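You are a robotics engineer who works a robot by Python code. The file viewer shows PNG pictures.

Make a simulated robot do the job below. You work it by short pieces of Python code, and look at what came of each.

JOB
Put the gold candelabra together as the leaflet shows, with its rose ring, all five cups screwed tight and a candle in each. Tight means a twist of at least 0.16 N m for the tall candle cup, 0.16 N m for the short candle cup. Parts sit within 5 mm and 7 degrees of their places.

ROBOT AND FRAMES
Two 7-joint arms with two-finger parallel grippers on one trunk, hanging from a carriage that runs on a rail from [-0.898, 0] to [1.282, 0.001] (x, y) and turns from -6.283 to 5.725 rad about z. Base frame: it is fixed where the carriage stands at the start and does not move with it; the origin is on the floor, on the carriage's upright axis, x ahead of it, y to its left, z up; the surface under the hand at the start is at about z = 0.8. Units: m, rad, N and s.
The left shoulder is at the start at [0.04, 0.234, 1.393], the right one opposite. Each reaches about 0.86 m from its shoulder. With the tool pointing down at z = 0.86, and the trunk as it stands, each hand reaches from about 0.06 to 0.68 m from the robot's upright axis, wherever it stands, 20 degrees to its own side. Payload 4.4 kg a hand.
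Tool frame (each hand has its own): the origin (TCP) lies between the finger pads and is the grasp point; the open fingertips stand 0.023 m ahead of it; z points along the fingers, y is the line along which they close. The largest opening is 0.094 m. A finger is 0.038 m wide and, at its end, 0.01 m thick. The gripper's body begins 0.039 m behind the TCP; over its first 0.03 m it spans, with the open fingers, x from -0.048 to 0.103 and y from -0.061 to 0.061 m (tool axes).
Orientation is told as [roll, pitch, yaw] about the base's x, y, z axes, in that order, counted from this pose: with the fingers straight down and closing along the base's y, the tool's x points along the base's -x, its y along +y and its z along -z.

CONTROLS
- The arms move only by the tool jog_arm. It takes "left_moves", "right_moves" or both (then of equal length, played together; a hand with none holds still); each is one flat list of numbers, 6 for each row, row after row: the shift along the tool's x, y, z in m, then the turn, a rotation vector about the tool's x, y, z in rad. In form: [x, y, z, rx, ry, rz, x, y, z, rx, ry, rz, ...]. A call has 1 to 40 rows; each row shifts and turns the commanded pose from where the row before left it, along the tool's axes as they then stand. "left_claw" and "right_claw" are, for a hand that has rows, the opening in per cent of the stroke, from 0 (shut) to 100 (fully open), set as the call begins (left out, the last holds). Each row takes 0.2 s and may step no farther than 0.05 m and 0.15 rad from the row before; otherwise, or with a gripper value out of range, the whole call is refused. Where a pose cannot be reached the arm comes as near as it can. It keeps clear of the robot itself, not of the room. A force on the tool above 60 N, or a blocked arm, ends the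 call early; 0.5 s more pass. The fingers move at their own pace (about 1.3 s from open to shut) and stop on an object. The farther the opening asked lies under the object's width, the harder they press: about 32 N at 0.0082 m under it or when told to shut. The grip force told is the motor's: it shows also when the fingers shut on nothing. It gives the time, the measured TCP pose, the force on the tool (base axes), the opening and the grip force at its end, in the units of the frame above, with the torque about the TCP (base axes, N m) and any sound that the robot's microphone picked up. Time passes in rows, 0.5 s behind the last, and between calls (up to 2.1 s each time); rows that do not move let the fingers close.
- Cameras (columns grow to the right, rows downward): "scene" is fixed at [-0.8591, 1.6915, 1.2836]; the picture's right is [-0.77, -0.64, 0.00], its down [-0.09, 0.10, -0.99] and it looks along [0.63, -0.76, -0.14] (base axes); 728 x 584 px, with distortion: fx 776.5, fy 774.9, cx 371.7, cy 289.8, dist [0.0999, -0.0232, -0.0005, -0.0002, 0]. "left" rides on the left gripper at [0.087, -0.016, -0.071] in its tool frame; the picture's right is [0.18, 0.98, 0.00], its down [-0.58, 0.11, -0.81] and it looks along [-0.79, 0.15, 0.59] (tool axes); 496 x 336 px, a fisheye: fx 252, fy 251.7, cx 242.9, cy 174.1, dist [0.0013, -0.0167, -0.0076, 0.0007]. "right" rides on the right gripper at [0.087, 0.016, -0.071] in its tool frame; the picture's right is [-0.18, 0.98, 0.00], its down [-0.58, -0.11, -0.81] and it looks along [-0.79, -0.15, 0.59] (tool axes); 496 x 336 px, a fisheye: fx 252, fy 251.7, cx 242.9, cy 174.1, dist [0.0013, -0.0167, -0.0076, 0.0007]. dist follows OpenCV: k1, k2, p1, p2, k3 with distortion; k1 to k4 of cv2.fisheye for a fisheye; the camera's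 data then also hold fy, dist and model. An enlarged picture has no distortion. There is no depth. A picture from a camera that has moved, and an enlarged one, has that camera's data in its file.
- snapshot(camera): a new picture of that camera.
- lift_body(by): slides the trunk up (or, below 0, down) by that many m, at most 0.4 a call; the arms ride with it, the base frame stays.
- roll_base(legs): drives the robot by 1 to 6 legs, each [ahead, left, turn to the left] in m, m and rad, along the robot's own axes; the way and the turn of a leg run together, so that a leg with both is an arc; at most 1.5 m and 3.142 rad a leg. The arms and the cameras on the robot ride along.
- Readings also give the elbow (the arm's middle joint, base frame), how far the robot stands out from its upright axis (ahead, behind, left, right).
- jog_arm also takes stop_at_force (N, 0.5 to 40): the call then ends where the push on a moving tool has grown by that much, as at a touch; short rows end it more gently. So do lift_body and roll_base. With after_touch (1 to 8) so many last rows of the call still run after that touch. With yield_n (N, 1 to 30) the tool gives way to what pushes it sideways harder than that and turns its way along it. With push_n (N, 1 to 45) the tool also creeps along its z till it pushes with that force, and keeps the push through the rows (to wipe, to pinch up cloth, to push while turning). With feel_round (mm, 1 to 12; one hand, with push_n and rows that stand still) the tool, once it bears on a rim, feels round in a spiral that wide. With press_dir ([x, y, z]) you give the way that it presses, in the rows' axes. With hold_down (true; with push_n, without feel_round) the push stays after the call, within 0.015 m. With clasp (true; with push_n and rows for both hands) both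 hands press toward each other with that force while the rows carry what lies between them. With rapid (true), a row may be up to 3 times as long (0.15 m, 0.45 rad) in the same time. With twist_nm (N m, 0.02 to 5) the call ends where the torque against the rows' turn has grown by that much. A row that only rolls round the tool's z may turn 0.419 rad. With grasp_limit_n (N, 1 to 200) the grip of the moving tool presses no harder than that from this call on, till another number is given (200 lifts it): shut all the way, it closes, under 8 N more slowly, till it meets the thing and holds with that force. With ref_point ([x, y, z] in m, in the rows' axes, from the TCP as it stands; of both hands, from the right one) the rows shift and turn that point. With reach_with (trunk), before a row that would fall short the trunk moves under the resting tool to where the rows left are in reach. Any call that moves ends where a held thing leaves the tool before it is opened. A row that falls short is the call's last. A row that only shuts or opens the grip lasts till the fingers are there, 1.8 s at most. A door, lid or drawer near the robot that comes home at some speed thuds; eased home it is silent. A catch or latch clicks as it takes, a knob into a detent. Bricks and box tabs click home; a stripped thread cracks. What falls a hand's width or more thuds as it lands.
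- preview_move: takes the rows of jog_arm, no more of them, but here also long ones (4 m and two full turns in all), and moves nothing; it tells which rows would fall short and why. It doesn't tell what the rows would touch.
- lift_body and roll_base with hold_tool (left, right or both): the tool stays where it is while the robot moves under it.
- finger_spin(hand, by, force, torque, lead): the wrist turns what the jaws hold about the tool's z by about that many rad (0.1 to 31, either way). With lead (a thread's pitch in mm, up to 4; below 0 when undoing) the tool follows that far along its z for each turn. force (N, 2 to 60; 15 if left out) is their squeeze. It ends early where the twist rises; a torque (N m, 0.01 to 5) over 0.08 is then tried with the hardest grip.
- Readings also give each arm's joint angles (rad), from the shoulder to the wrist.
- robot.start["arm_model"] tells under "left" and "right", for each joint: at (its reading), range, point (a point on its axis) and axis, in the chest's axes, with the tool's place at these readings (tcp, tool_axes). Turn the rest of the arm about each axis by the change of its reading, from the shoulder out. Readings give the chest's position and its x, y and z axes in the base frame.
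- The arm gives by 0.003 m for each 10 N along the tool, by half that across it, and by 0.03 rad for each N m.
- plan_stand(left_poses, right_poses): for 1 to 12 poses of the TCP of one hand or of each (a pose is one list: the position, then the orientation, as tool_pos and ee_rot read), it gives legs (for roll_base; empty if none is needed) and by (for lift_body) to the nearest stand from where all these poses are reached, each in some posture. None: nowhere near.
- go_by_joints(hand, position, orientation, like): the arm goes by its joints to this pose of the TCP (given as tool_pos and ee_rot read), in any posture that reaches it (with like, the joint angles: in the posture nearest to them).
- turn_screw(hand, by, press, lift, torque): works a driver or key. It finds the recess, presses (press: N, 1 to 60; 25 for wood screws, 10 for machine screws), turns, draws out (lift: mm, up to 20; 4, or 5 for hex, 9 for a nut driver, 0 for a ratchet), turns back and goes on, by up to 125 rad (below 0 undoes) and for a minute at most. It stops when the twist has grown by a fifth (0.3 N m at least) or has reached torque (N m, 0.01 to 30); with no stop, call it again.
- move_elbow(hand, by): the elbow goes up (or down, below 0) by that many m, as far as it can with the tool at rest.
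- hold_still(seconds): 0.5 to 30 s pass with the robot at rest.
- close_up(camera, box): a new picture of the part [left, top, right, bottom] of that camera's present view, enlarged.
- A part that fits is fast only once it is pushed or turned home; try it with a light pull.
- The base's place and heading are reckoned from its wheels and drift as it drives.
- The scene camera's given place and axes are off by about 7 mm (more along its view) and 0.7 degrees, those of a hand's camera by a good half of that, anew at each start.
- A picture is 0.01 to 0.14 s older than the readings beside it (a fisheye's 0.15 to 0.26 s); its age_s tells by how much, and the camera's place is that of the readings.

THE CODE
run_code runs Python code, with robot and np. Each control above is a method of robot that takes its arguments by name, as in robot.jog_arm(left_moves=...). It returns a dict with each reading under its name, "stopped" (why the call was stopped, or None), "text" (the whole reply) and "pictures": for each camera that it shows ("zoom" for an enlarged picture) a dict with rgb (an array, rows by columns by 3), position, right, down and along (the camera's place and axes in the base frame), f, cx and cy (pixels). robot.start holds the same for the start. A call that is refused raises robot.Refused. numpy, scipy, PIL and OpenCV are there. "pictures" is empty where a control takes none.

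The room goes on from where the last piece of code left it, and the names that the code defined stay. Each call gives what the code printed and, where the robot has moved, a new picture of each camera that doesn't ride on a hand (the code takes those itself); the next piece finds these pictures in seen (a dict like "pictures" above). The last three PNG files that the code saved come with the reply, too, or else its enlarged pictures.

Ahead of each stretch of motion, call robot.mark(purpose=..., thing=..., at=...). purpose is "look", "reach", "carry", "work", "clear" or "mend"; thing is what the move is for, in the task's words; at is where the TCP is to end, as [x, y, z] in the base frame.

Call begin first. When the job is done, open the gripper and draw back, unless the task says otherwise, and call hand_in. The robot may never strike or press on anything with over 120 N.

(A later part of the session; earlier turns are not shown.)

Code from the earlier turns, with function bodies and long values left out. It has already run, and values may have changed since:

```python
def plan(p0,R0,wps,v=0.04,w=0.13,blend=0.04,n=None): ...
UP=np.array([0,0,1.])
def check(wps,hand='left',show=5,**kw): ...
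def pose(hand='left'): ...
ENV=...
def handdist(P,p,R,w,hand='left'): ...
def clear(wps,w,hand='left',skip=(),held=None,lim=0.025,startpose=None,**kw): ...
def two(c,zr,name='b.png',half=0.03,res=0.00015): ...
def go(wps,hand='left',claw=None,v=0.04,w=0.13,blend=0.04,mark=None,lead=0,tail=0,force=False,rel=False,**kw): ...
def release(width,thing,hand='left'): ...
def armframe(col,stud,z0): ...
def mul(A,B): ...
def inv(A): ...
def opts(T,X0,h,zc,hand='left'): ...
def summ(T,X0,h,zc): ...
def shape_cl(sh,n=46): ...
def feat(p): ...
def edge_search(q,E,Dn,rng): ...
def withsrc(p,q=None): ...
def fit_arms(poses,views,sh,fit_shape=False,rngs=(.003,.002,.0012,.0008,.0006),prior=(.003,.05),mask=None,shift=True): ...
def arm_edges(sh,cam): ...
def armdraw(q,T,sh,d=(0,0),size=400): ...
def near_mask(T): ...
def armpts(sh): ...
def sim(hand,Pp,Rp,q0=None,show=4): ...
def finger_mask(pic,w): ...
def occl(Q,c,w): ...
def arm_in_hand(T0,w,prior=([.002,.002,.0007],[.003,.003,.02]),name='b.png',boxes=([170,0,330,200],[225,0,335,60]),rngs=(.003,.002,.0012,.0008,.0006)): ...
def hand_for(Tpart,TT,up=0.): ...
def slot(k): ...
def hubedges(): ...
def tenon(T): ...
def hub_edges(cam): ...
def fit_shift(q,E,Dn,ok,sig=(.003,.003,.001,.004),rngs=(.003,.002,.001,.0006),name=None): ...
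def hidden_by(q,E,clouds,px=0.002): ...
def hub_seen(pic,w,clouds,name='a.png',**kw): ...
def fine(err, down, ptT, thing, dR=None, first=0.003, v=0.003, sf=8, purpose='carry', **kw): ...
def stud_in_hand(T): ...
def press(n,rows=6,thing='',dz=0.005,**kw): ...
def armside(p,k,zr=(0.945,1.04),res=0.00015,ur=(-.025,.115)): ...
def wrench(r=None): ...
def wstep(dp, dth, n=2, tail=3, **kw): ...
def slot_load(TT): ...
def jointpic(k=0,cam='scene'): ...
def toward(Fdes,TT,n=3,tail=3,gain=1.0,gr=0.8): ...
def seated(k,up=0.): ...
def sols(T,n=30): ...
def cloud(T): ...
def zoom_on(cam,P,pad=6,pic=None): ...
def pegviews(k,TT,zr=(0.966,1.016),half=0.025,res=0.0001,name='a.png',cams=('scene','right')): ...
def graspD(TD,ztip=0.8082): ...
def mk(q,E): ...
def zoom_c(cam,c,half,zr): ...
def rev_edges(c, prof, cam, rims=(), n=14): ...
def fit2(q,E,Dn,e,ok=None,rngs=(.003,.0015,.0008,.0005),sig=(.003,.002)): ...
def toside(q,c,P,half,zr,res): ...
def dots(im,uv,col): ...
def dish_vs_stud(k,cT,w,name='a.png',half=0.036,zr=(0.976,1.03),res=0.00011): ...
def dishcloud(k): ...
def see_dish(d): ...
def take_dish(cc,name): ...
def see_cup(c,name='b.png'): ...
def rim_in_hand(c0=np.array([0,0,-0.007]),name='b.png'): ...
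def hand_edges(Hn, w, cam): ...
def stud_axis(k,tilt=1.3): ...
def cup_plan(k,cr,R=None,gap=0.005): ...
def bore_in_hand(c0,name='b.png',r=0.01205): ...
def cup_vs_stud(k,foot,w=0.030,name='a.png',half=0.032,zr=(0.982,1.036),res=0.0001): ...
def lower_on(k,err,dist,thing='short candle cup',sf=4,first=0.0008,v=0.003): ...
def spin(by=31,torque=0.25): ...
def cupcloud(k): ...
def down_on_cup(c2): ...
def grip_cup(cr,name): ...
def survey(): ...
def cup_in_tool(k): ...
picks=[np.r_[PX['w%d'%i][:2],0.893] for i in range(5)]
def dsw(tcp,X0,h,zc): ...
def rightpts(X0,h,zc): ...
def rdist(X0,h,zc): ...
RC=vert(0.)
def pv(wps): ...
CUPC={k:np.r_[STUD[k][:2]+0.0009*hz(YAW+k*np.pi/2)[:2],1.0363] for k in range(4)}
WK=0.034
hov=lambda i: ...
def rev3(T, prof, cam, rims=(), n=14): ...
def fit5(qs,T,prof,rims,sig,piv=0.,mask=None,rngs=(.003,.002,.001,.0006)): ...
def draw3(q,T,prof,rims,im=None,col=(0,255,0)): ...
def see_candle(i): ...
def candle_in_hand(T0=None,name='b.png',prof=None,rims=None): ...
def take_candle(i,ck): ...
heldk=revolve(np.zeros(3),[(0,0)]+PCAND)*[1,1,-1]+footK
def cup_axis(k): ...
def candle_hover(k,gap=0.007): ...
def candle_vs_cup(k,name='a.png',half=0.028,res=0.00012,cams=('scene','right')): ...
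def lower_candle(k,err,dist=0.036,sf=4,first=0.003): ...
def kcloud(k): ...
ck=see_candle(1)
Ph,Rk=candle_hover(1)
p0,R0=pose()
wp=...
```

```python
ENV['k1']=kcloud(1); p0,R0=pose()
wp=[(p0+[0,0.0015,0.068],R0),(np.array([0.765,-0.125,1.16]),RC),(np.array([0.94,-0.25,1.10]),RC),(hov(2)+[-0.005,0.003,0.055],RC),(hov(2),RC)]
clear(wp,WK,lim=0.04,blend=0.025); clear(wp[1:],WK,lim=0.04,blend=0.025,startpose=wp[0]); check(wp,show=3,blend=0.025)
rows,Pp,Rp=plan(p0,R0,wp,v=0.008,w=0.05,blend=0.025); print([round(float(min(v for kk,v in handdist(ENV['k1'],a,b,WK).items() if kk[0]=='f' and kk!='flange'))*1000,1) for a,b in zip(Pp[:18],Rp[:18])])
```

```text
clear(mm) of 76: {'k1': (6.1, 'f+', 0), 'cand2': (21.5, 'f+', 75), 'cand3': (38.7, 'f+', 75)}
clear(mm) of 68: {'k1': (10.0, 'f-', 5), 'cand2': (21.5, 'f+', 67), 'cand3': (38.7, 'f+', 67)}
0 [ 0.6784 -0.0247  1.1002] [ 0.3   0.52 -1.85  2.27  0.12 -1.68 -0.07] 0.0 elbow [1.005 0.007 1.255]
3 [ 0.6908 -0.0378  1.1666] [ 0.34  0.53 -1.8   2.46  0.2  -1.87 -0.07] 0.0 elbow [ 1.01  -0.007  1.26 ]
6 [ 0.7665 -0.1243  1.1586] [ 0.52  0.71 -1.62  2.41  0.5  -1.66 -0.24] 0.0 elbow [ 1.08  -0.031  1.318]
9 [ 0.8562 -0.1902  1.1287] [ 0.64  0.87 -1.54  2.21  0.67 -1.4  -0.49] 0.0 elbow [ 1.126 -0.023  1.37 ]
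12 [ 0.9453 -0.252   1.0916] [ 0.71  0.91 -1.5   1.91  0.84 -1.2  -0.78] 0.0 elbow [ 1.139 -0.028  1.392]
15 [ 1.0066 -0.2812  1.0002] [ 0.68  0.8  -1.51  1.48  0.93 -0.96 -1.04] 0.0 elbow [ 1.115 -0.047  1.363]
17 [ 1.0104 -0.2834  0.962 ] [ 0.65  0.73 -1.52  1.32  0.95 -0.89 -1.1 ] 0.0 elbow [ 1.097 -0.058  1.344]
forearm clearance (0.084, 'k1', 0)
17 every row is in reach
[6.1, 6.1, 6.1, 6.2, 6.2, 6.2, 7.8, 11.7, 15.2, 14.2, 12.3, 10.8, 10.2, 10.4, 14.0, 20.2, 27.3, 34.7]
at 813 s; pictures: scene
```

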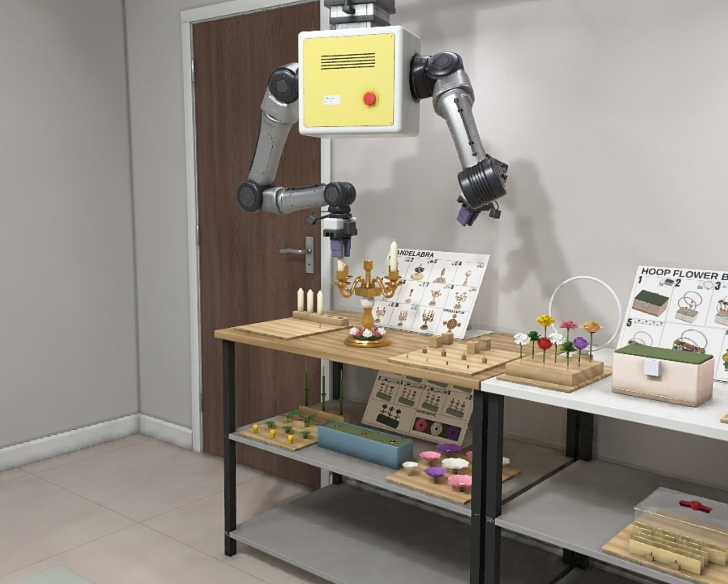

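```python
wp[1]=(np.array([0.775,-0.115,1.163]),RC)
release(WK,'candle')
r=go(wp,v=0.032,blend=0.02,mark=('reach','candle'),tail=2)
ck=see_candle(2)
two(CUPC[1],(0.99,1.14),name='a.png',half=0.04,res=0.0002);
```

```text
t 814.1 stop:  | p [ 0.6793 -0.0257  1.1003] rpy [   1.4   -0.2 -179.9] F [0.6, 0.3, 0.1] T [0.03, -0.01, 0.0] w 0.034 0.1 
   q [0.295, 0.532, -1.854, 2.271, 0.12, -1.679, -0.07] elbow [1.0048, 0.0069, 1.2523] chest z 1.5823
    {'left_mean force': [0.03, -0.26, 0.48], 'stops so far': 2}
t 818.8 stop:  | p [ 1.0099 -0.2831  0.9633] rpy [   0.2   -0.  -179.9] F [-0.1, -0.7, 0.5] T [0.02, -0.01, 0.01] w 0.034 0.1 
   q [0.649, 0.745, -1.529, 1.337, 0.946, -0.881, -1.094] elbow [1.0974, -0.0579, 1.344] chest z 1.5816
    {'left_mean force': [-0.18, -0.16, -0.29], 'stops so far': 2}
   off aim mm [-0.6  0.3  1.3] mrad [-2.7  0.8  1.5]
fit [-3.  -1.1  0.5 -1.   0.5] shoulder in tool mm [-2.4  1.3 56.8]
at 819 s; pictures: scene, b.png, a.png
```

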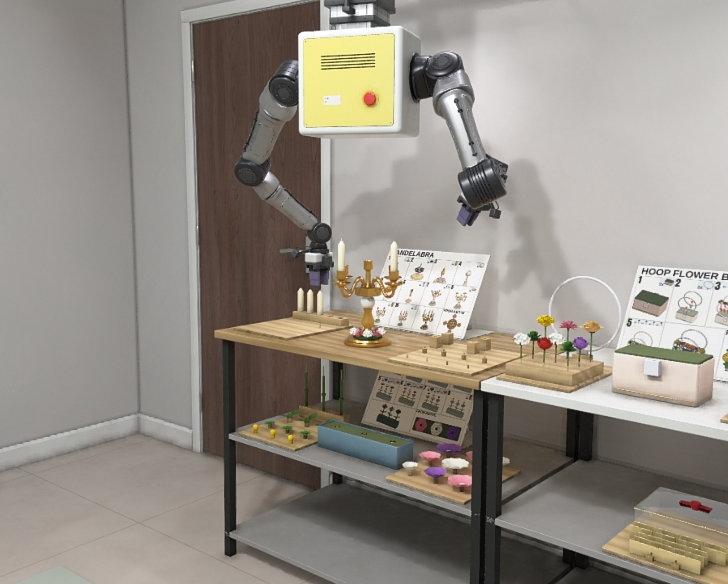

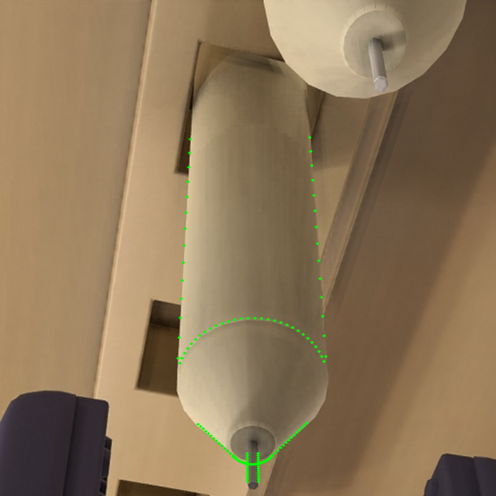

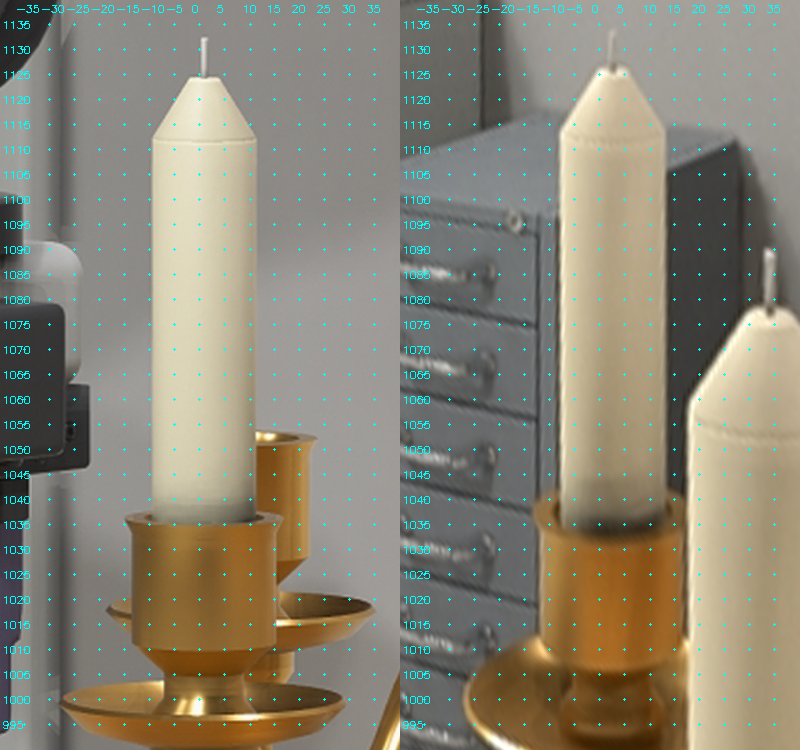

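```python
def cup_axis(k): return UP if k=='c' else stud_axis(k,0.4)
take_candle(2,ck+[0.0008,0,0]); footK=np.array([0.,0,0.088])
Ph,Rk=candle_hover('c'); p0,R0=pose()
wp=[(p0+[0,0,0.11],RC),(np.array([0.91,-0.26,1.14]),RC),(np.array([0.74,-0.185,1.178]),None),(Ph+[0.008,-0.005,0.022],Rk),(Ph,Rk)]
clear(wp,0.021,held=heldk,lim=0.06); check(wp+[(Ph-[0,0,0.03],Rk)],show=0)
```

```text
t 820.3 stop:  | p [ 1.0082 -0.2829  0.8954] rpy [   0.1    0.1 -179.9] F [-0.2, 0.6, -0.2] T [0.01, 0.03, -0.02] w 0.034 0.0 
   q [0.586, 0.585, -1.524, 1.016, 1.007, -0.745, -1.239] elbow [1.052, -0.0765, 1.3074] chest z 1.5816
    {'stops so far': 2}
   off aim mm [-0.1  1.6 -0.1] mrad [-2.3 -1.8  2.5]
t 822.0 stop:  | p [ 1.0082 -0.2835  0.8955] rpy [   0.2    0.1 -179.9] F [0.3, -0.6, 0.1] T [-0.04, -0.02, -0.02] w 0.0204 15.1 
   q [0.586, 0.585, -1.522, 1.014, 1.007, -0.745, -1.239] elbow [1.052, -0.0765, 1.3074] chest z 1.5816
    {'left_mean force': [-0.09, -0.19, -0.14], 'stops so far': 2}
clear(mm) of 74: {'held/rack': (0.4, '', 0), 'held/tall': (6.8, '', 73), 'cand3': (25.6, 'f+', 1), 'held/cand3': (33.1, '', 0), 'cand4': (38.6, 'cam', 0), 'rack': (40.9, 'f-', 0), 'held/top0': (53.2, '', 55)}
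forearm clearance (0.098, 'cand3', 0)
17 every row is in reach
at 822 s; pictures: scene
```

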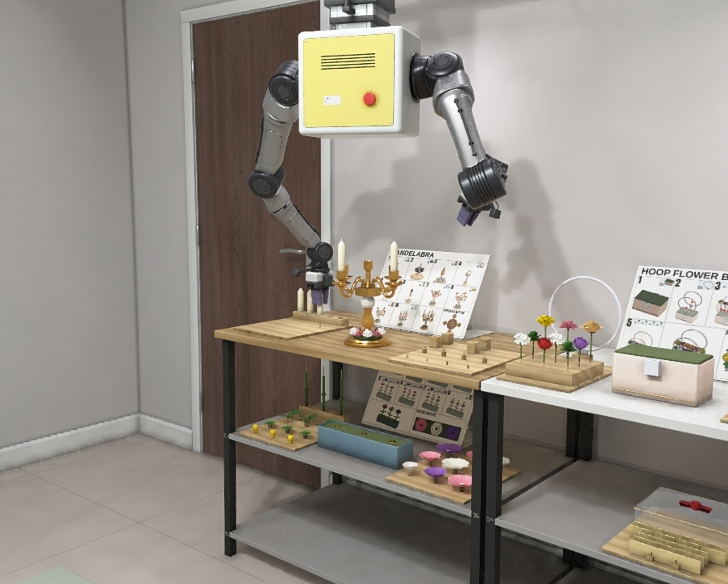

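```python
r=go(wp,v=0.035,mark=('carry','candle'),tail=2)
err,eh=candle_vs_cup('c')
```

```text
t 826.3 stop:  | p [ 0.6671 -0.1355  1.1517] rpy [   0.1    0.  -179.9] F [0.0, -1.3, -0.8] T [0.01, 0.0, 0.0] w 0.02 15.5 
   q [0.539, 0.396, -1.7, 2.276, 0.496, -1.785, -0.08] elbow [0.9878, -0.0958, 1.2712] chest z 1.5796
    {'left_mean force': [0.04, 0.39, -0.47], 'stops so far': 2}
   off aim mm [ 0.5  0.7 -1.3] mrad [-2.5 -0.6  1.8]
scene [-0.77 -0.64] candle [[-1.1, 10.33], [-1.18, 10.36]] cup [ 0.12 14.32] lean -0.2 want 0.0 rel -1.18
right [ 0.3  -0.95] candle [[0.35, 10.48], [0.37, 10.51]] cup [ 1.25 14.54] lean 0.0 want 0.0 rel -0.91
hand cam: foot [-2.  -0.  87.6] cup [-2.   0.9 94.5] err world mm [-0.   0.9  6.9]
err mm [0.58 1.14] by readings [0.6 0.5 5.7]
at 826 s; pictures: scene, b.png, a.png
```

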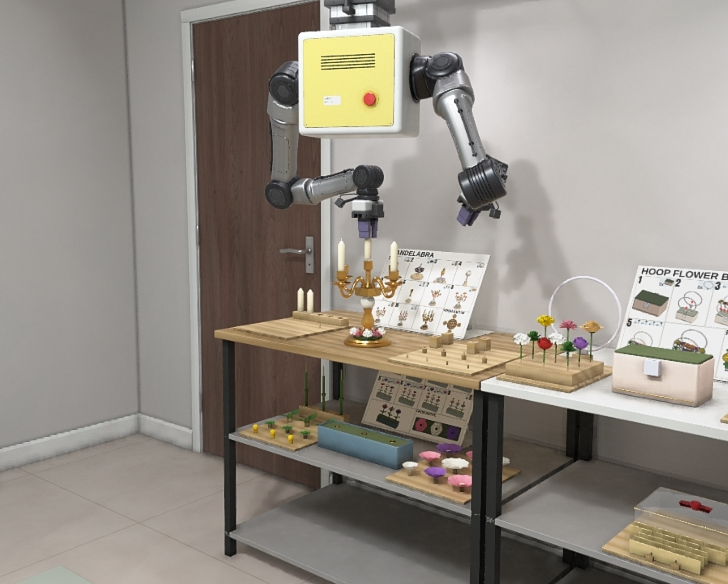

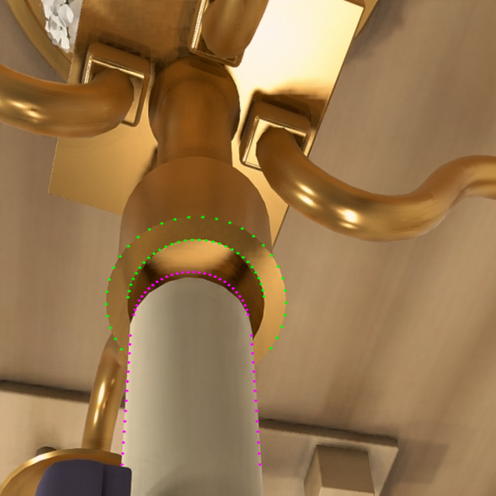

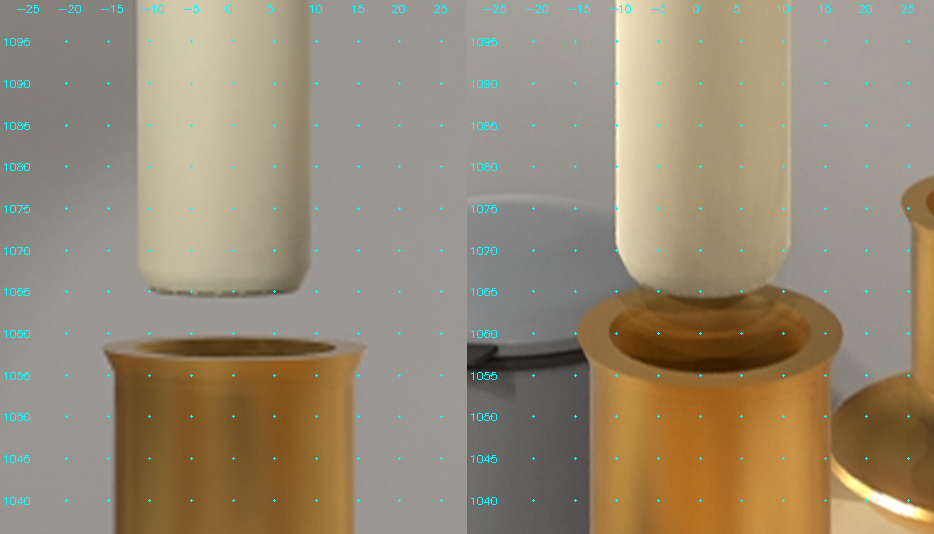

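```python
r=lower_candle('c',np.array([0.0005,0.001]))
two(CUPC['c'],(1.01,1.16),name='a.png',half=0.04,res=0.0002)
ENV['kc']=kcloud('c'); p0,R0=pose()
wp=[(p0+[0,0,0.05],R0),(p0+[0.07,-0.002,0.058],RC),(np.array([0.97,-0.25,1.10]),RC),(hov(3)+[-0.005,0.003,0.055],RC),(hov(3),RC)]
clear(wp,WK,lim=0.04); check(wp,show=0)
rows,Pp,Rp=plan(p0,R0,wp,v=0.008,w=0.05); print([round(float(min(handdist(ENV['kc'],a,b,WK).values()))*1000,1) for a,b in zip(Pp[:22],Rp[:22])])
```

```text
t 828.9 stop: stopped in row 10 (left hand): the force on the tool changed by as much as was asked; the commanded pose now lies on the row's line, as far along as the tool got | p [ 0.6669 -0.1374  1.1226] rpy [   0.2    0.  -179.9] F [0.1, -0.3, 0.0] T [0.03, 0.02, 0.0] w 0.02 15.8 
   q [0.52, 0.403, -1.723, 2.199, 0.457, -1.705, -0.108] elbow [0.9903, -0.0865, 1.2703] chest z 1.5796
    {'stops so far': 2}
   off aim mm [ 0.3 -1.   6.9] mrad [-1.9 -0.2  1.6]
went down 29.1
clear(mm) of 73: {'kc': (5.3, 'f-', 5), 'cand3': (21.4, 'f+', 72), 'cand4': (39.4, 'f+', 72)}
forearm clearance (0.085, 'kc', 0)
16 every row is in reach
[5.3, 5.3, 5.3, 5.3, 5.3, 5.3, 7.1, 10.1, 12.2, 13.3, 16.4, 21.3, 27.2, 33.3, 39.3, 45.4, 51.6, 57.8, 64.0, 70.3, 76.7, 83.2]
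at 829 s; pictures: scene, a.png
```

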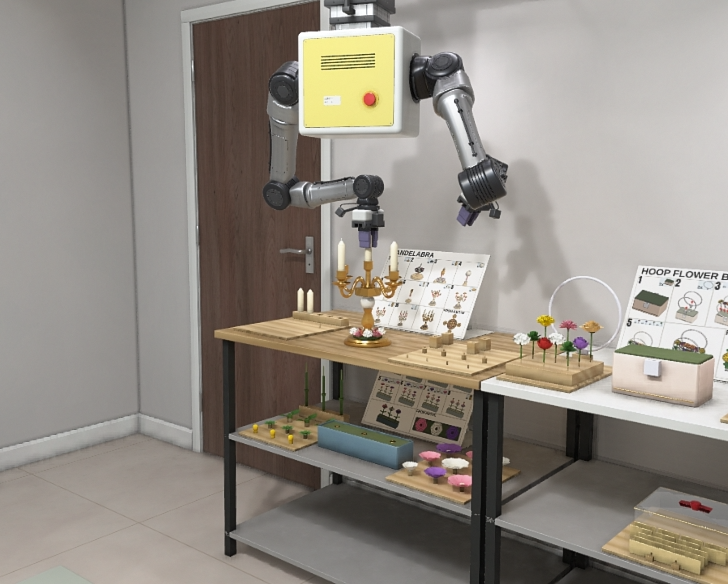

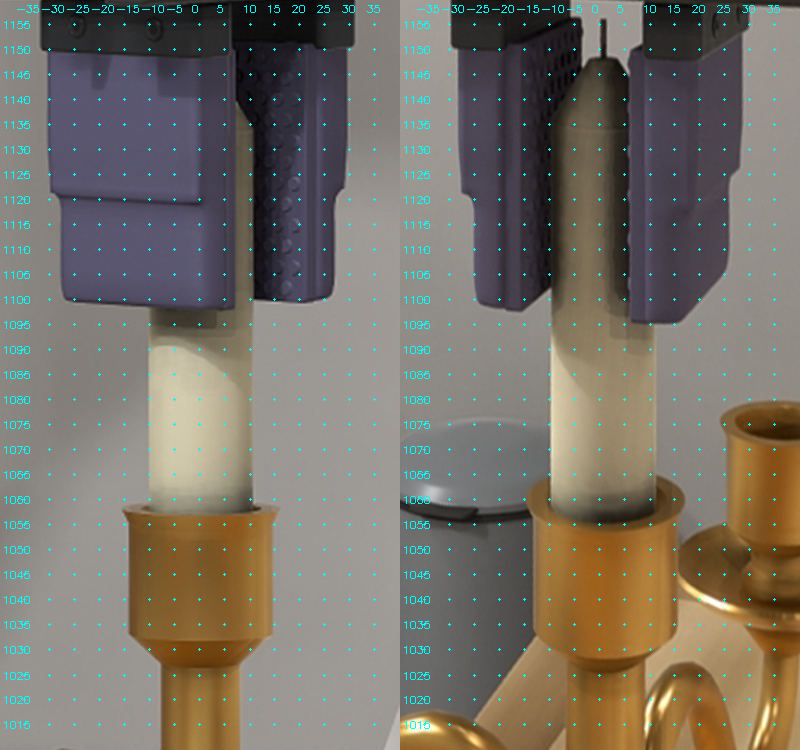

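```python
release(WK,'candle')
r=go(wp,v=0.036,mark=('reach','candle'),tail=2)
ck=see_candle(3)
two(CUPC['c'],(1.01,1.16),name='a.png',half=0.04,res=0.0002);
```

```text
t 829.6 stop:  | p [ 0.6669 -0.1374  1.1225] rpy [   0.2    0.  -179.9] F [0.6, -0.1, 1.1] T [0.03, -0.02, -0.02] w 0.0342 0.0 
   q [0.52, 0.403, -1.723, 2.199, 0.457, -1.705, -0.108] elbow [0.9903, -0.0865, 1.2703] chest z 1.5796
    {'left_mean force': [-0.38, -0.17, 0.24], 'stops so far': 2}
t 833.7 stop:  | p [ 1.0598 -0.2851  0.9614] rpy [  -0.1    0.3 -179.9] F [-0.4, -0.7, -0.2] T [0.0, 0.0, -0.03] w 0.0342 0.2 
   q [0.684, 0.77, -1.545, 1.234, 1.066, -0.831, -1.244] elbow [1.1064, -0.0587, 1.3529] chest z 1.5792
    {'left_mean force': [-0.02, -0.34, -0.5], 'stops so far': 2}
   off aim mm [-0.4 -0.1 -0.6] mrad [ 1.8 -4.9  2.3]
fit [-1.  -0.5  0.3 -0.9  0.7] shoulder in tool mm [-0.9  0.6 55.1]
at 834 s; pictures: scene, b.png, a.png
```

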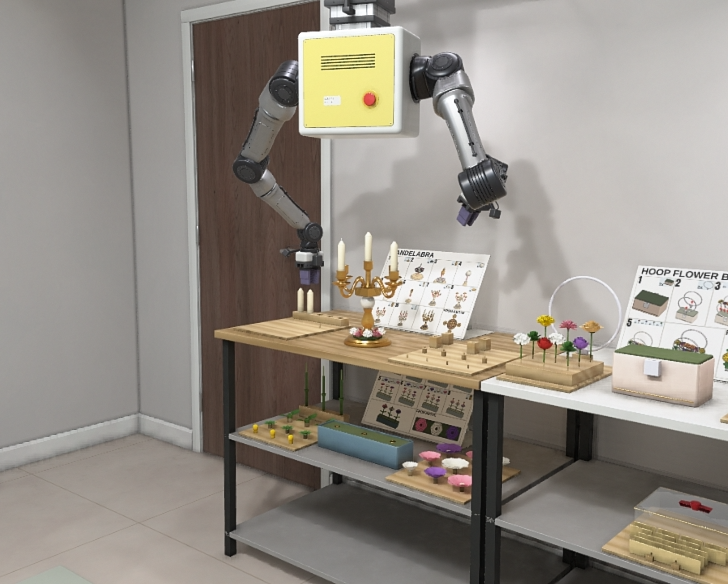

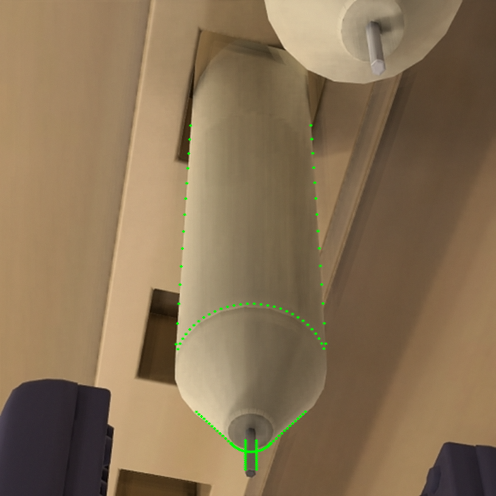

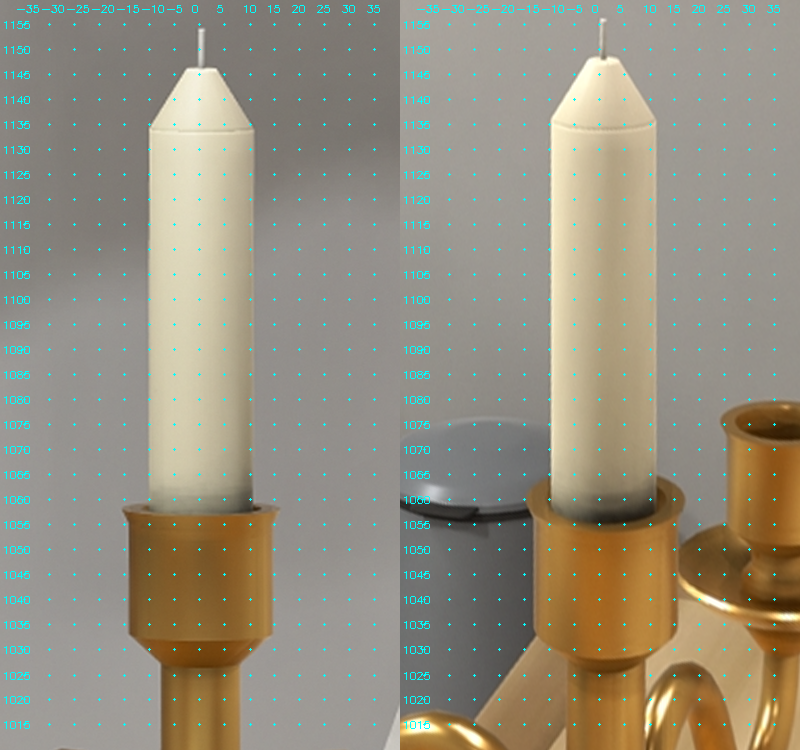

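```python
take_candle(3,ck+[0.0003,0,0])
Ph,Rk=candle_hover(3); p0,R0=pose()
wp=[(p0+[0,0,0.11],RC),(np.array([0.93,-0.275,1.125]),RC),(np.array([0.74,-0.255,1.157]),None),(Ph+[0.01,0,0.022],Rk),(Ph,Rk)]
clear(wp,0.021,held=heldk,lim=0.06); check(wp+[(Ph-[0,0,0.03],Rk)],show=0); clear([(Ph-[0,0,0.031],Rk)],WK,startpose=(Ph,Rk),lim=0.08)
```

```text
t 835.3 stop:  | p [ 1.0575 -0.2841  0.8966] rpy [  -0.1    0.2 -179.9] F [0.3, 0.2, -0.8] T [-0.03, 0.01, 0.0] w 0.0342 0.0 
   q [0.613, 0.597, -1.522, 0.897, 1.157, -0.712, -1.429] elbow [1.0584, -0.0806, 1.3153] chest z 1.5792
    {'stops so far': 2}
   off aim mm [-2.   1.4  1.3] mrad [ 1.7 -3.3  2.4]
t 836.8 stop:  | p [ 1.0577 -0.2841  0.8967] rpy [  -0.1    0.2 -179.9] F [0.1, -0.7, 0.5] T [0.0, -0.02, 0.03] w 0.0202 12.7 
   q [0.614, 0.599, -1.522, 0.897, 1.157, -0.712, -1.428] elbow [1.0584, -0.0806, 1.3153] chest z 1.5792
    {'left_mean force': [0.36, -0.13, 0.29], 'stops so far': 2}
clear(mm) of 75: {'held/rack': (0.2, '', 2), 'held/top3': (6.8, '', 74), 'cand4': (26.4, 'f+', 0), 'held/cand4': (34.2, '', 1), 'held/armC': (35.6, '', 74), 'rack': (42.1, 'f+', 0), 'held/pan3': (44.9, '', 74)}
forearm clearance (0.1, 'cand4', 0)
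17 every row is in reach
clear(mm) of 7: {'top3': (40.7, 'f+', 6), 'kc': (53.1, 'rail', 6), 'armC': (71.0, 'f-', 6), 'tall': (71.0, 'f-', 6), 'pan3': (76.1, 'f+', 6)}
at 837 s; pictures: scene
```

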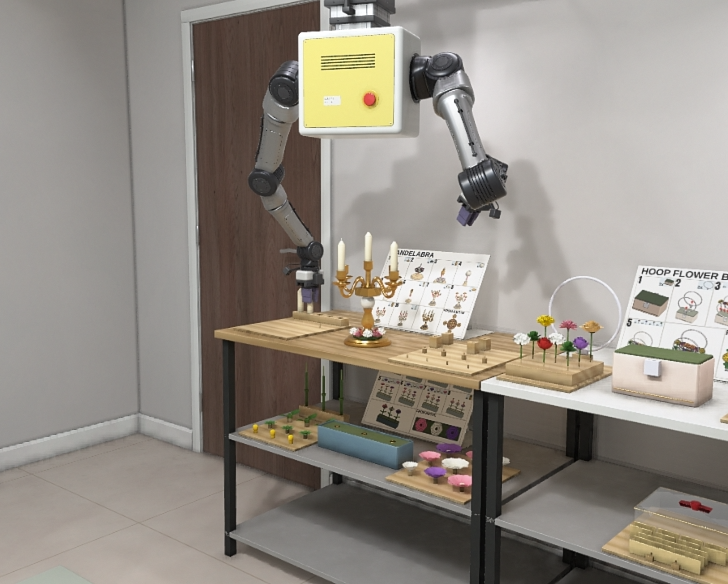

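```python
r=go(wp,v=0.035,mark=('carry','candle'),tail=2)
err,eh=candle_vs_cup(3)
```

```text
t 841.2 stop:  | p [ 0.655  -0.248   1.1322] rpy [ -0.5  -0.1 179.7] F [0.2, -0.4, 0.2] T [0.01, 0.01, 0.0] w 0.0199 14.9 
   q [0.703, 0.29, -1.627, 1.981, 0.698, -1.628, -0.218] elbow [0.9696, -0.1575, 1.301] chest z 1.5805
    {'left_mean force': [-0.16, 0.15, -0.1], 'stops so far': 2}
   off aim mm [0.6 0.1 0.9] mrad [ 2.6  3.  -5.6]
scene [-0.79 -0.62] candle [[1.7, 10.78], [2.0, 10.63]] cup [-0.73 14.37] lean 0.7 want 0.3 rel 2.19
right [ 0.01 -1.  ] candle [[-0.35, 10.48], [-0.18, 10.48]] cup [ 0.27 14.44] lean 0.4 want 0.4 rel -0.83
hand cam: foot [-2.3  0.3 87.4] cup [-2.   1.  96.7] err world mm [-0.3  0.6  9.3]
err mm [-3.41  0.81] by readings [0.4 0.3 7.9]
at 841 s; pictures: scene, b.png, a.png
```

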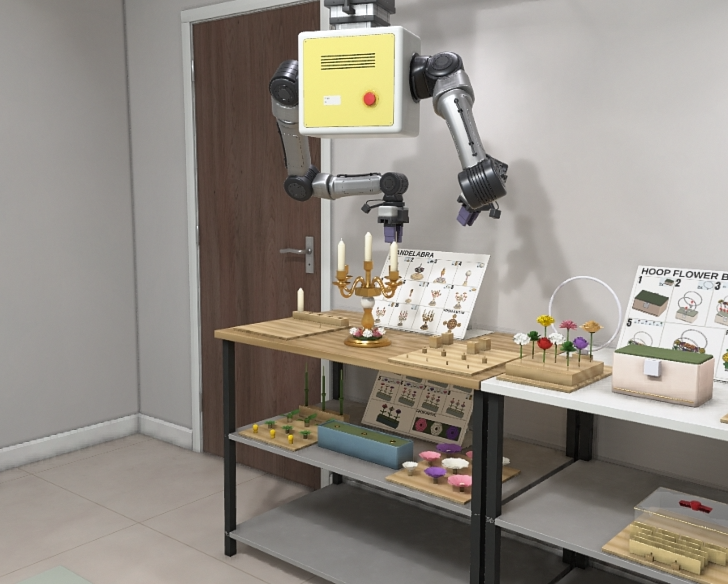

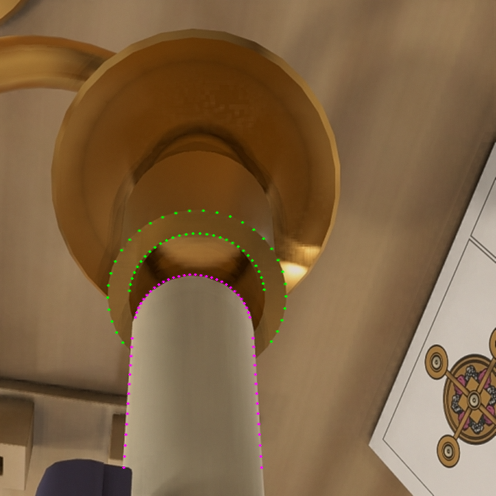

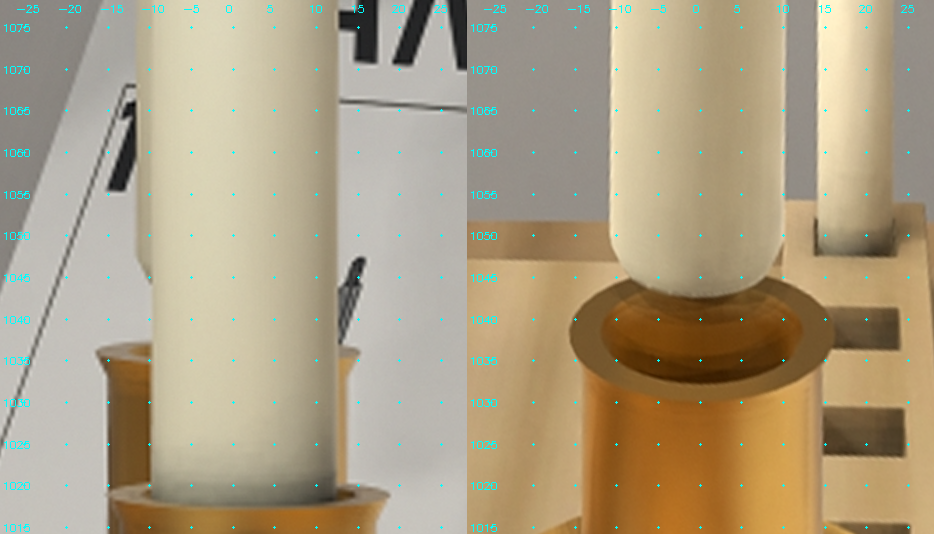

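```python
r=lower_candle(3,np.array([0.0004,0.0007]),dist=0.038)
two(CUPC[3],(0.99,1.14),name='a.png',half=0.04,res=0.0002)
ENV['k3']=kcloud(3); p0,R0=pose()
wp=[(p0+[0,0,0.05],R0),(p0+[0.07,-0.002,0.058],RC),(np.array([1.0,-0.275,1.08]),RC),(hov(4)+[-0.005,0.001,0.05],RC),(hov(4),RC)]
clear(wp,WK,lim=0.06); check(wp+[(picks[4],RC)],show=4)
```

```text
t 843.8 stop: stopped in row 11 (left hand): the force on the tool changed by as much as was asked; the commanded pose now lies on the row's line, as far along as the tool got | p [ 0.6543 -0.2479  1.1014] rpy [ -0.5  -0.2 179.7] F [-0.7, -0.9, 2.9] T [-0.1, -0.01, -0.01] w 0.0199 15.3 
   q [0.674, 0.286, -1.651, 1.901, 0.658, -1.557, -0.248] elbow [0.9666, -0.1506, 1.2895] chest z 1.5804
    {'stops so far': 2}
   off aim mm [-0.3  0.5  7.3] mrad [ 0.2  3.5 -4.1]
went down 30.7
clear(mm) of 75: {'k3': (6.0, 'f-', 0), 'cand4': (21.6, 'f+', 74), 'top3': (41.8, 'f+', 0), 'kc': (53.2, 'rail', 0)}
0 [ 0.6543 -0.2479  1.1014] [ 0.68  0.28 -1.65  1.9   0.66 -1.56 -0.25] 0.0 elbow [ 0.966 -0.152  1.292]
4 [ 0.7253 -0.2505  1.1559] [ 0.76  0.47 -1.58  2.1   0.75 -1.61 -0.28] 0.0 elbow [ 1.033 -0.139  1.327]
8 [ 0.8704 -0.2632  1.1173] [ 0.78  0.78 -1.56  2.01  0.82 -1.33 -0.59] 0.0 elbow [ 1.117 -0.071  1.377]
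12 [ 1.0129 -0.2765  1.0705] [ 0.79  0.93 -1.55  1.71  0.97 -1.06 -0.97] 0.0 elbow [ 1.146 -0.034  1.407]
16 [ 1.1099 -0.2873  0.9684] [ 0.72  0.78 -1.55  1.12  1.21 -0.8  -1.43] 0.0 elbow [ 1.112 -0.06   1.365]
19 [ 1.1108 -0.2875  0.893 ] [ 0.63  0.55 -1.5   0.65  1.38 -0.68 -1.75] 0.0 elbow [ 1.045 -0.095  1.311]
forearm clearance (0.085, 'cand4', 19)
19 every row is in reach
at 844 s; pictures: scene, a.png
```

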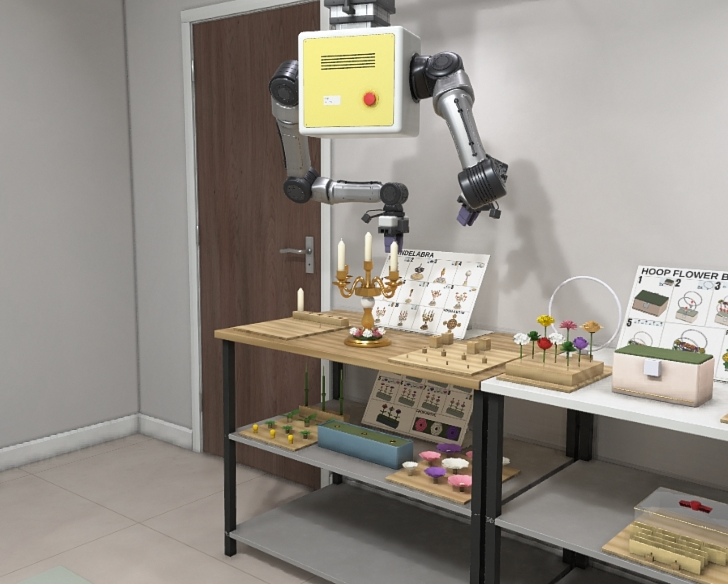

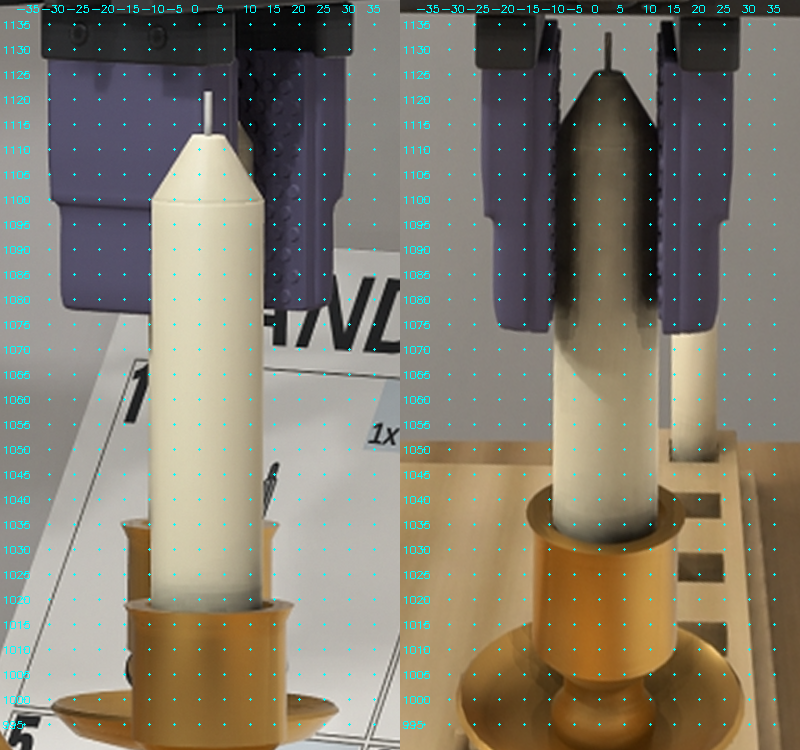

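```python
release(WK,'candle')
r=go(wp,v=0.036,mark=('reach','candle'),tail=2)
ck=see_candle(4)
two(CUPC[3],(0.99,1.14),name='a.png',half=0.04,res=0.0002);
```

```text
t 844.6 stop:  | p [ 0.656  -0.2477  1.1014] rpy [ -0.3  -0.1 179.7] F [0.2, 1.3, -0.2] T [0.03, -0.01, -0.04] w 0.0342 0.0 
   q [0.674, 0.288, -1.651, 1.904, 0.656, -1.557, -0.248] elbow [0.9671, -0.1535, 1.2962] chest z 1.5804
    {'left_mean force': [0.1, -0.3, 1.02], 'stops so far': 2}
t 848.7 stop:  | p [ 1.1099 -0.2849  0.9613] rpy [  -0.3    0.1 -180. ] F [0.0, 0.2, 0.4] T [0.04, 0.0, 0.03] w 0.0342 0.1 
   q [0.689, 0.77, -1.515, 1.087, 1.201, -0.799, -1.449] elbow [1.1056, -0.0596, 1.355] chest z 1.5818
    {'left_mean force': [-0.01, -0.18, -0.19], 'stops so far': 2}
   off aim mm [-0.9  2.7 -0.7] mrad [ 5.5 -2.1  0.6]
fit [-2.1  2.3  0.6  0.6  0.9] shoulder in tool mm [-1.3  0.7 54.7]
at 849 s; pictures: scene, b.png, a.png
```

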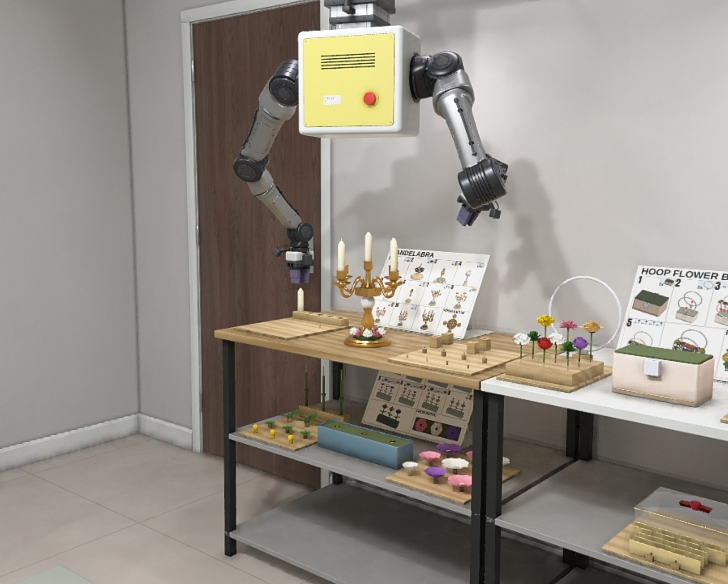

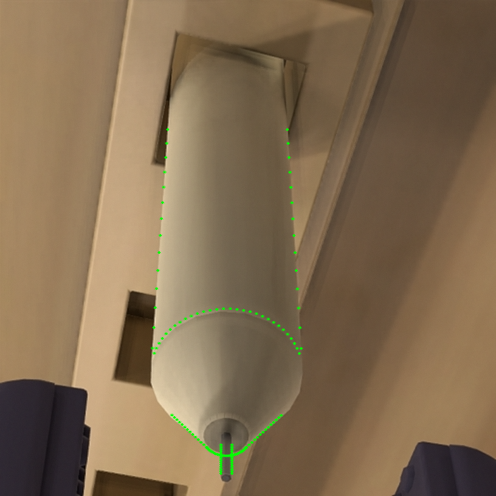

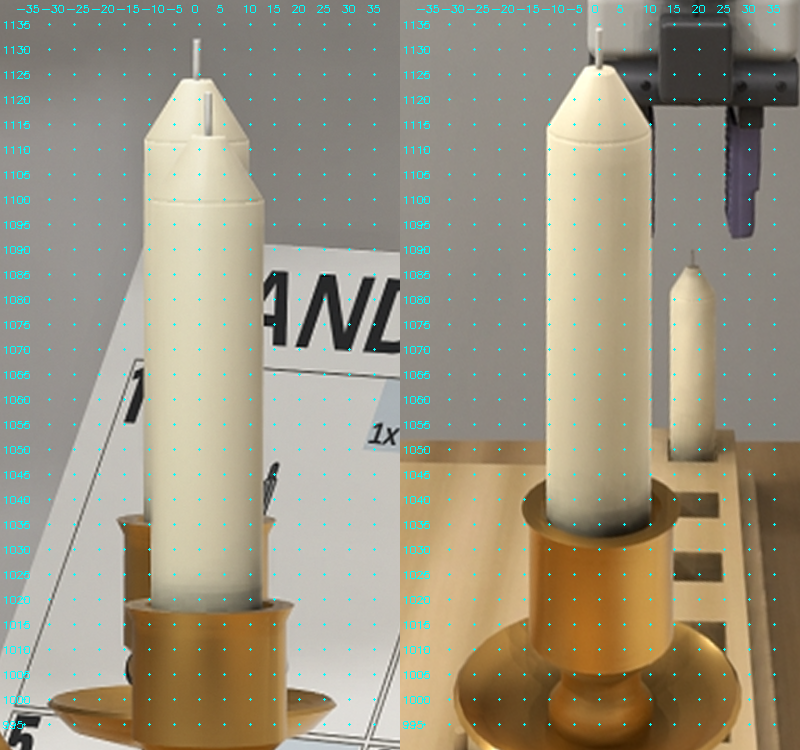

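```python
take_candle(4,ck+[0.0003,0,0])
Ph,Rk=candle_hover(0); p0,R0=pose()
wp=[(p0+[0,0,0.11],RC),(np.array([1.0,-0.245,1.11]),RC),(np.array([0.85,-0.18,1.157]),None),(Ph+[0.01,-0.004,0.022],Rk),(Ph,Rk)]
clear(wp,0.021,held=heldk,lim=0.06); check(wp+[(Ph-[0,0,0.03],Rk)],show=0); clear([(Ph-[0,0,0.031],Rk)],WK,startpose=(Ph,Rk),lim=0.08)
```

```text
t 850.4 stop:  | p [ 1.1069 -0.2861  0.8958] rpy [  -0.3    0.1 -179.8] F [-0.4, 0.2, 0.2] T [0.02, -0.04, 0.0] w 0.0342 0.0 
   q [0.616, 0.56, -1.457, 0.682, 1.326, -0.702, -1.71] elbow [1.0495, -0.0885, 1.3109] chest z 1.5818
    {'stops so far': 2}
   off aim mm [-2.2 -0.9  0.1] mrad [ 4.5 -1.9  3. ]
t 851.9 stop:  | p [ 1.1087 -0.2855  0.8963] rpy [  -0.    -0.3 -179.8] F [-1.0, 0.7, -0.3] T [0.01, 0.01, 0.01] w 0.0205 16.0 
   q [0.613, 0.564, -1.449, 0.682, 1.337, -0.698, -1.726] elbow [1.0501, -0.0898, 1.3149] chest z 1.5818
    {'left_mean force': [-0.26, -0.25, -0.04], 'stops so far': 2}
clear(mm) of 68: {'held/rack': (1.1, '', 4), 'held/top0': (6.8, '', 67), 'held/armA': (35.6, '', 67), 'rack': (41.7, 'f+', 0), 'held/pan0': (44.8, '', 67)}
forearm clearance (0.112, 'kc', 16)
16 every row is in reach
clear(mm) of 7: {'top0': (40.8, 'f-', 6), 'kc': (53.1, 'box', 6), 'armA': (70.9, 'f-', 6), 'pan0': (76.2, 'f+', 6), 'tall': (79.3, 'f-', 6)}
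at 852 s; pictures: scene
```

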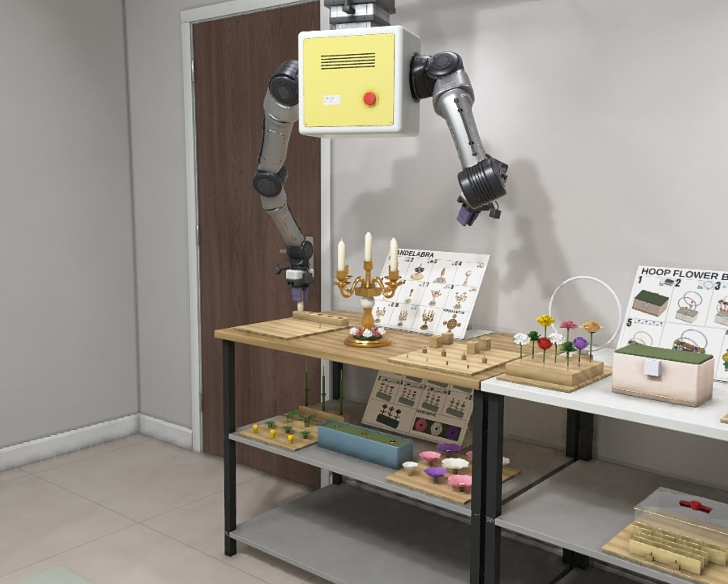

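```python
r=go(wp,v=0.03,mark=('carry','candle'),tail=2)
err,eh=candle_vs_cup(0)
```

```text
t 856.5 stop:  | p [ 0.7785 -0.1498  1.1308] rpy [   0.1   -0.2 -179.9] F [0.6, 0.2, 0.4] T [0.0, -0.01, -0.01] w 0.0203 16.0 
   q [0.606, 0.721, -1.67, 2.297, 0.538, -1.531, -0.262] elbow [1.0897, -0.0477, 1.3314] chest z 1.5816
    {'left_mean force': [-0.48, -0.57, -0.71], 'stops so far': 2}
   off aim mm [-0.  -1.5 -0.5] mrad [-2.1 -2.7  1.9]
scene [-0.75 -0.67] candle [[0.87, 10.11], [1.05, 10.11]] cup [-4.13 14.64] lean 0.4 want -0.3 rel 4.99
right [ 0.21 -0.98] candle [[2.92, 10.51], [2.8, 10.51]] cup [ 1.02 14.42] lean -0.3 want 0.1 rel 1.92
hand cam: foot [ 0.5 -0.  88.2] cup [-1.9 -1.3 95. ] err world mm [ 2.5 -1.2  6.9]
err mm [-4.13 -2.87] by readings [ 0.3 -1.7  6.5]
at 856 s; pictures: scene, b.png, a.png
```

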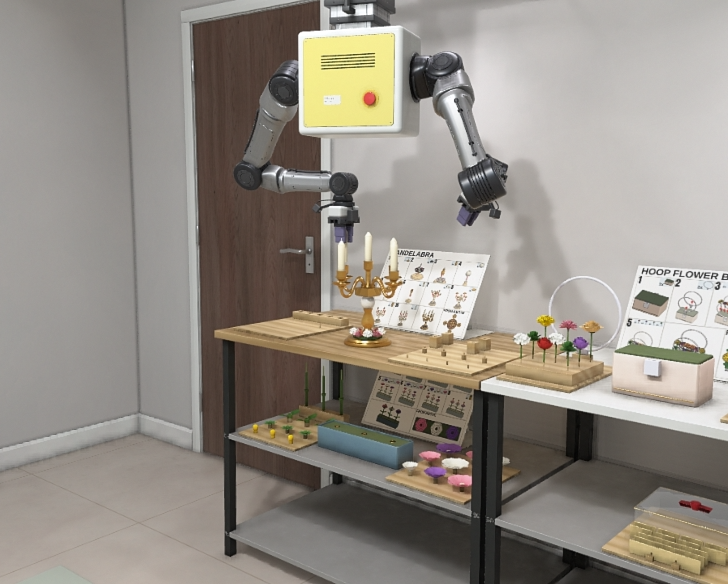

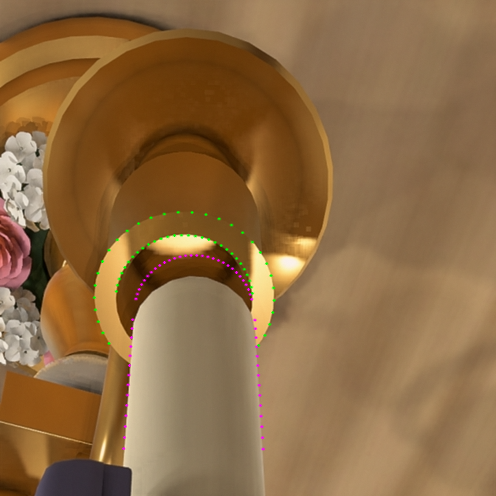

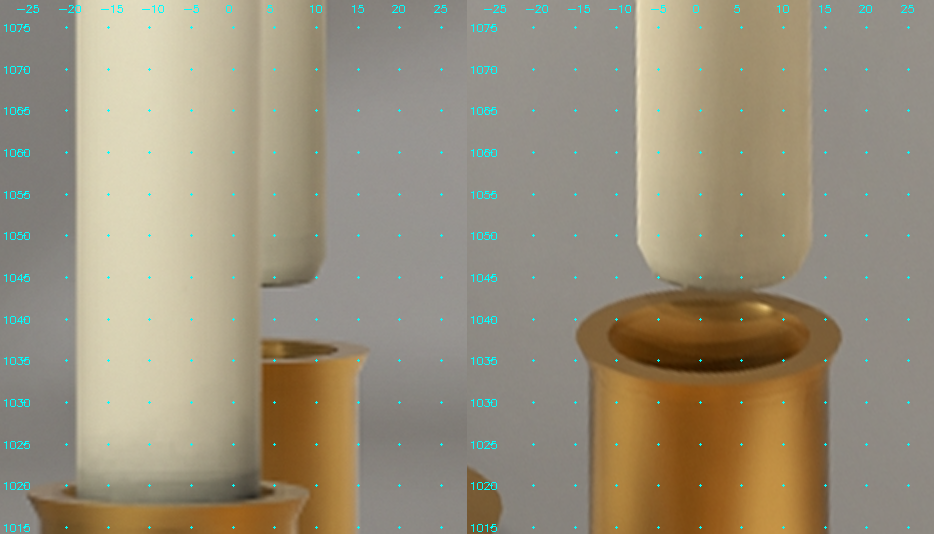

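```python
r=lower_candle(0,np.array([0.0008,-0.0015]),dist=0.037)
two(CUPC[0],(0.99,1.14),name='a.png',half=0.04,res=0.0002)
ENV['k0']=kcloud(0); p0,R0=pose()
wp=[(p0+[0,0,0.05],R0),(p0+[0.07,-0.002,0.056],RC),(np.array([0.97,-0.16,1.15]),RC)]
clear(wp,WK,lim=0.06); check(wp,show=3)
```

```text
t 859.1 stop: stopped in row 11 (left hand): the force on the tool changed by as much as was asked; the commanded pose now lies on the row's line, as far along as the tool got | p [ 0.7774 -0.1489  1.1   ] rpy [   0.1   -0.1 -179.7] F [0.2, -0.8, 1.8] T [0.02, -0.03, 0.02] w 0.0203 15.9 
   q [0.572, 0.709, -1.688, 2.213, 0.496, -1.463, -0.283] elbow [1.0808, -0.0432, 1.3225] chest z 1.5815
    {'stops so far': 2}
   off aim mm [-0.  -0.6  6.2] mrad [-1.7 -4.2  3.7]
went down 30.8
clear(mm) of 33: {'k0': (6.0, 'f-', 5), 'top0': (40.4, 'f-', 0), 'kc': (51.6, 'box', 0)}
0 [ 0.7774 -0.1489  1.1   ] [ 0.57  0.7  -1.69  2.21  0.5  -1.47 -0.28] 0.0 elbow [ 1.081 -0.043  1.322]
3 [ 0.814  -0.1499  1.1531] [ 0.65  0.83 -1.64  2.36  0.6  -1.51 -0.31] 0.0 elbow [ 1.116 -0.033  1.36 ]
6 [ 0.931  -0.1571  1.1519] [ 0.73  1.13 -1.61  2.29  0.74 -1.25 -0.59] 0.0 elbow [1.169 0.028 1.439]
8 [ 0.97 -0.16  1.15] [ 0.75  1.2  -1.6   2.23  0.8  -1.17 -0.7 ] 0.0 elbow [1.177 0.045 1.46 ]
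forearm clearance (0.084, 'k0', 0)
8 every row is in reach
at 859 s; pictures: scene, a.png
```

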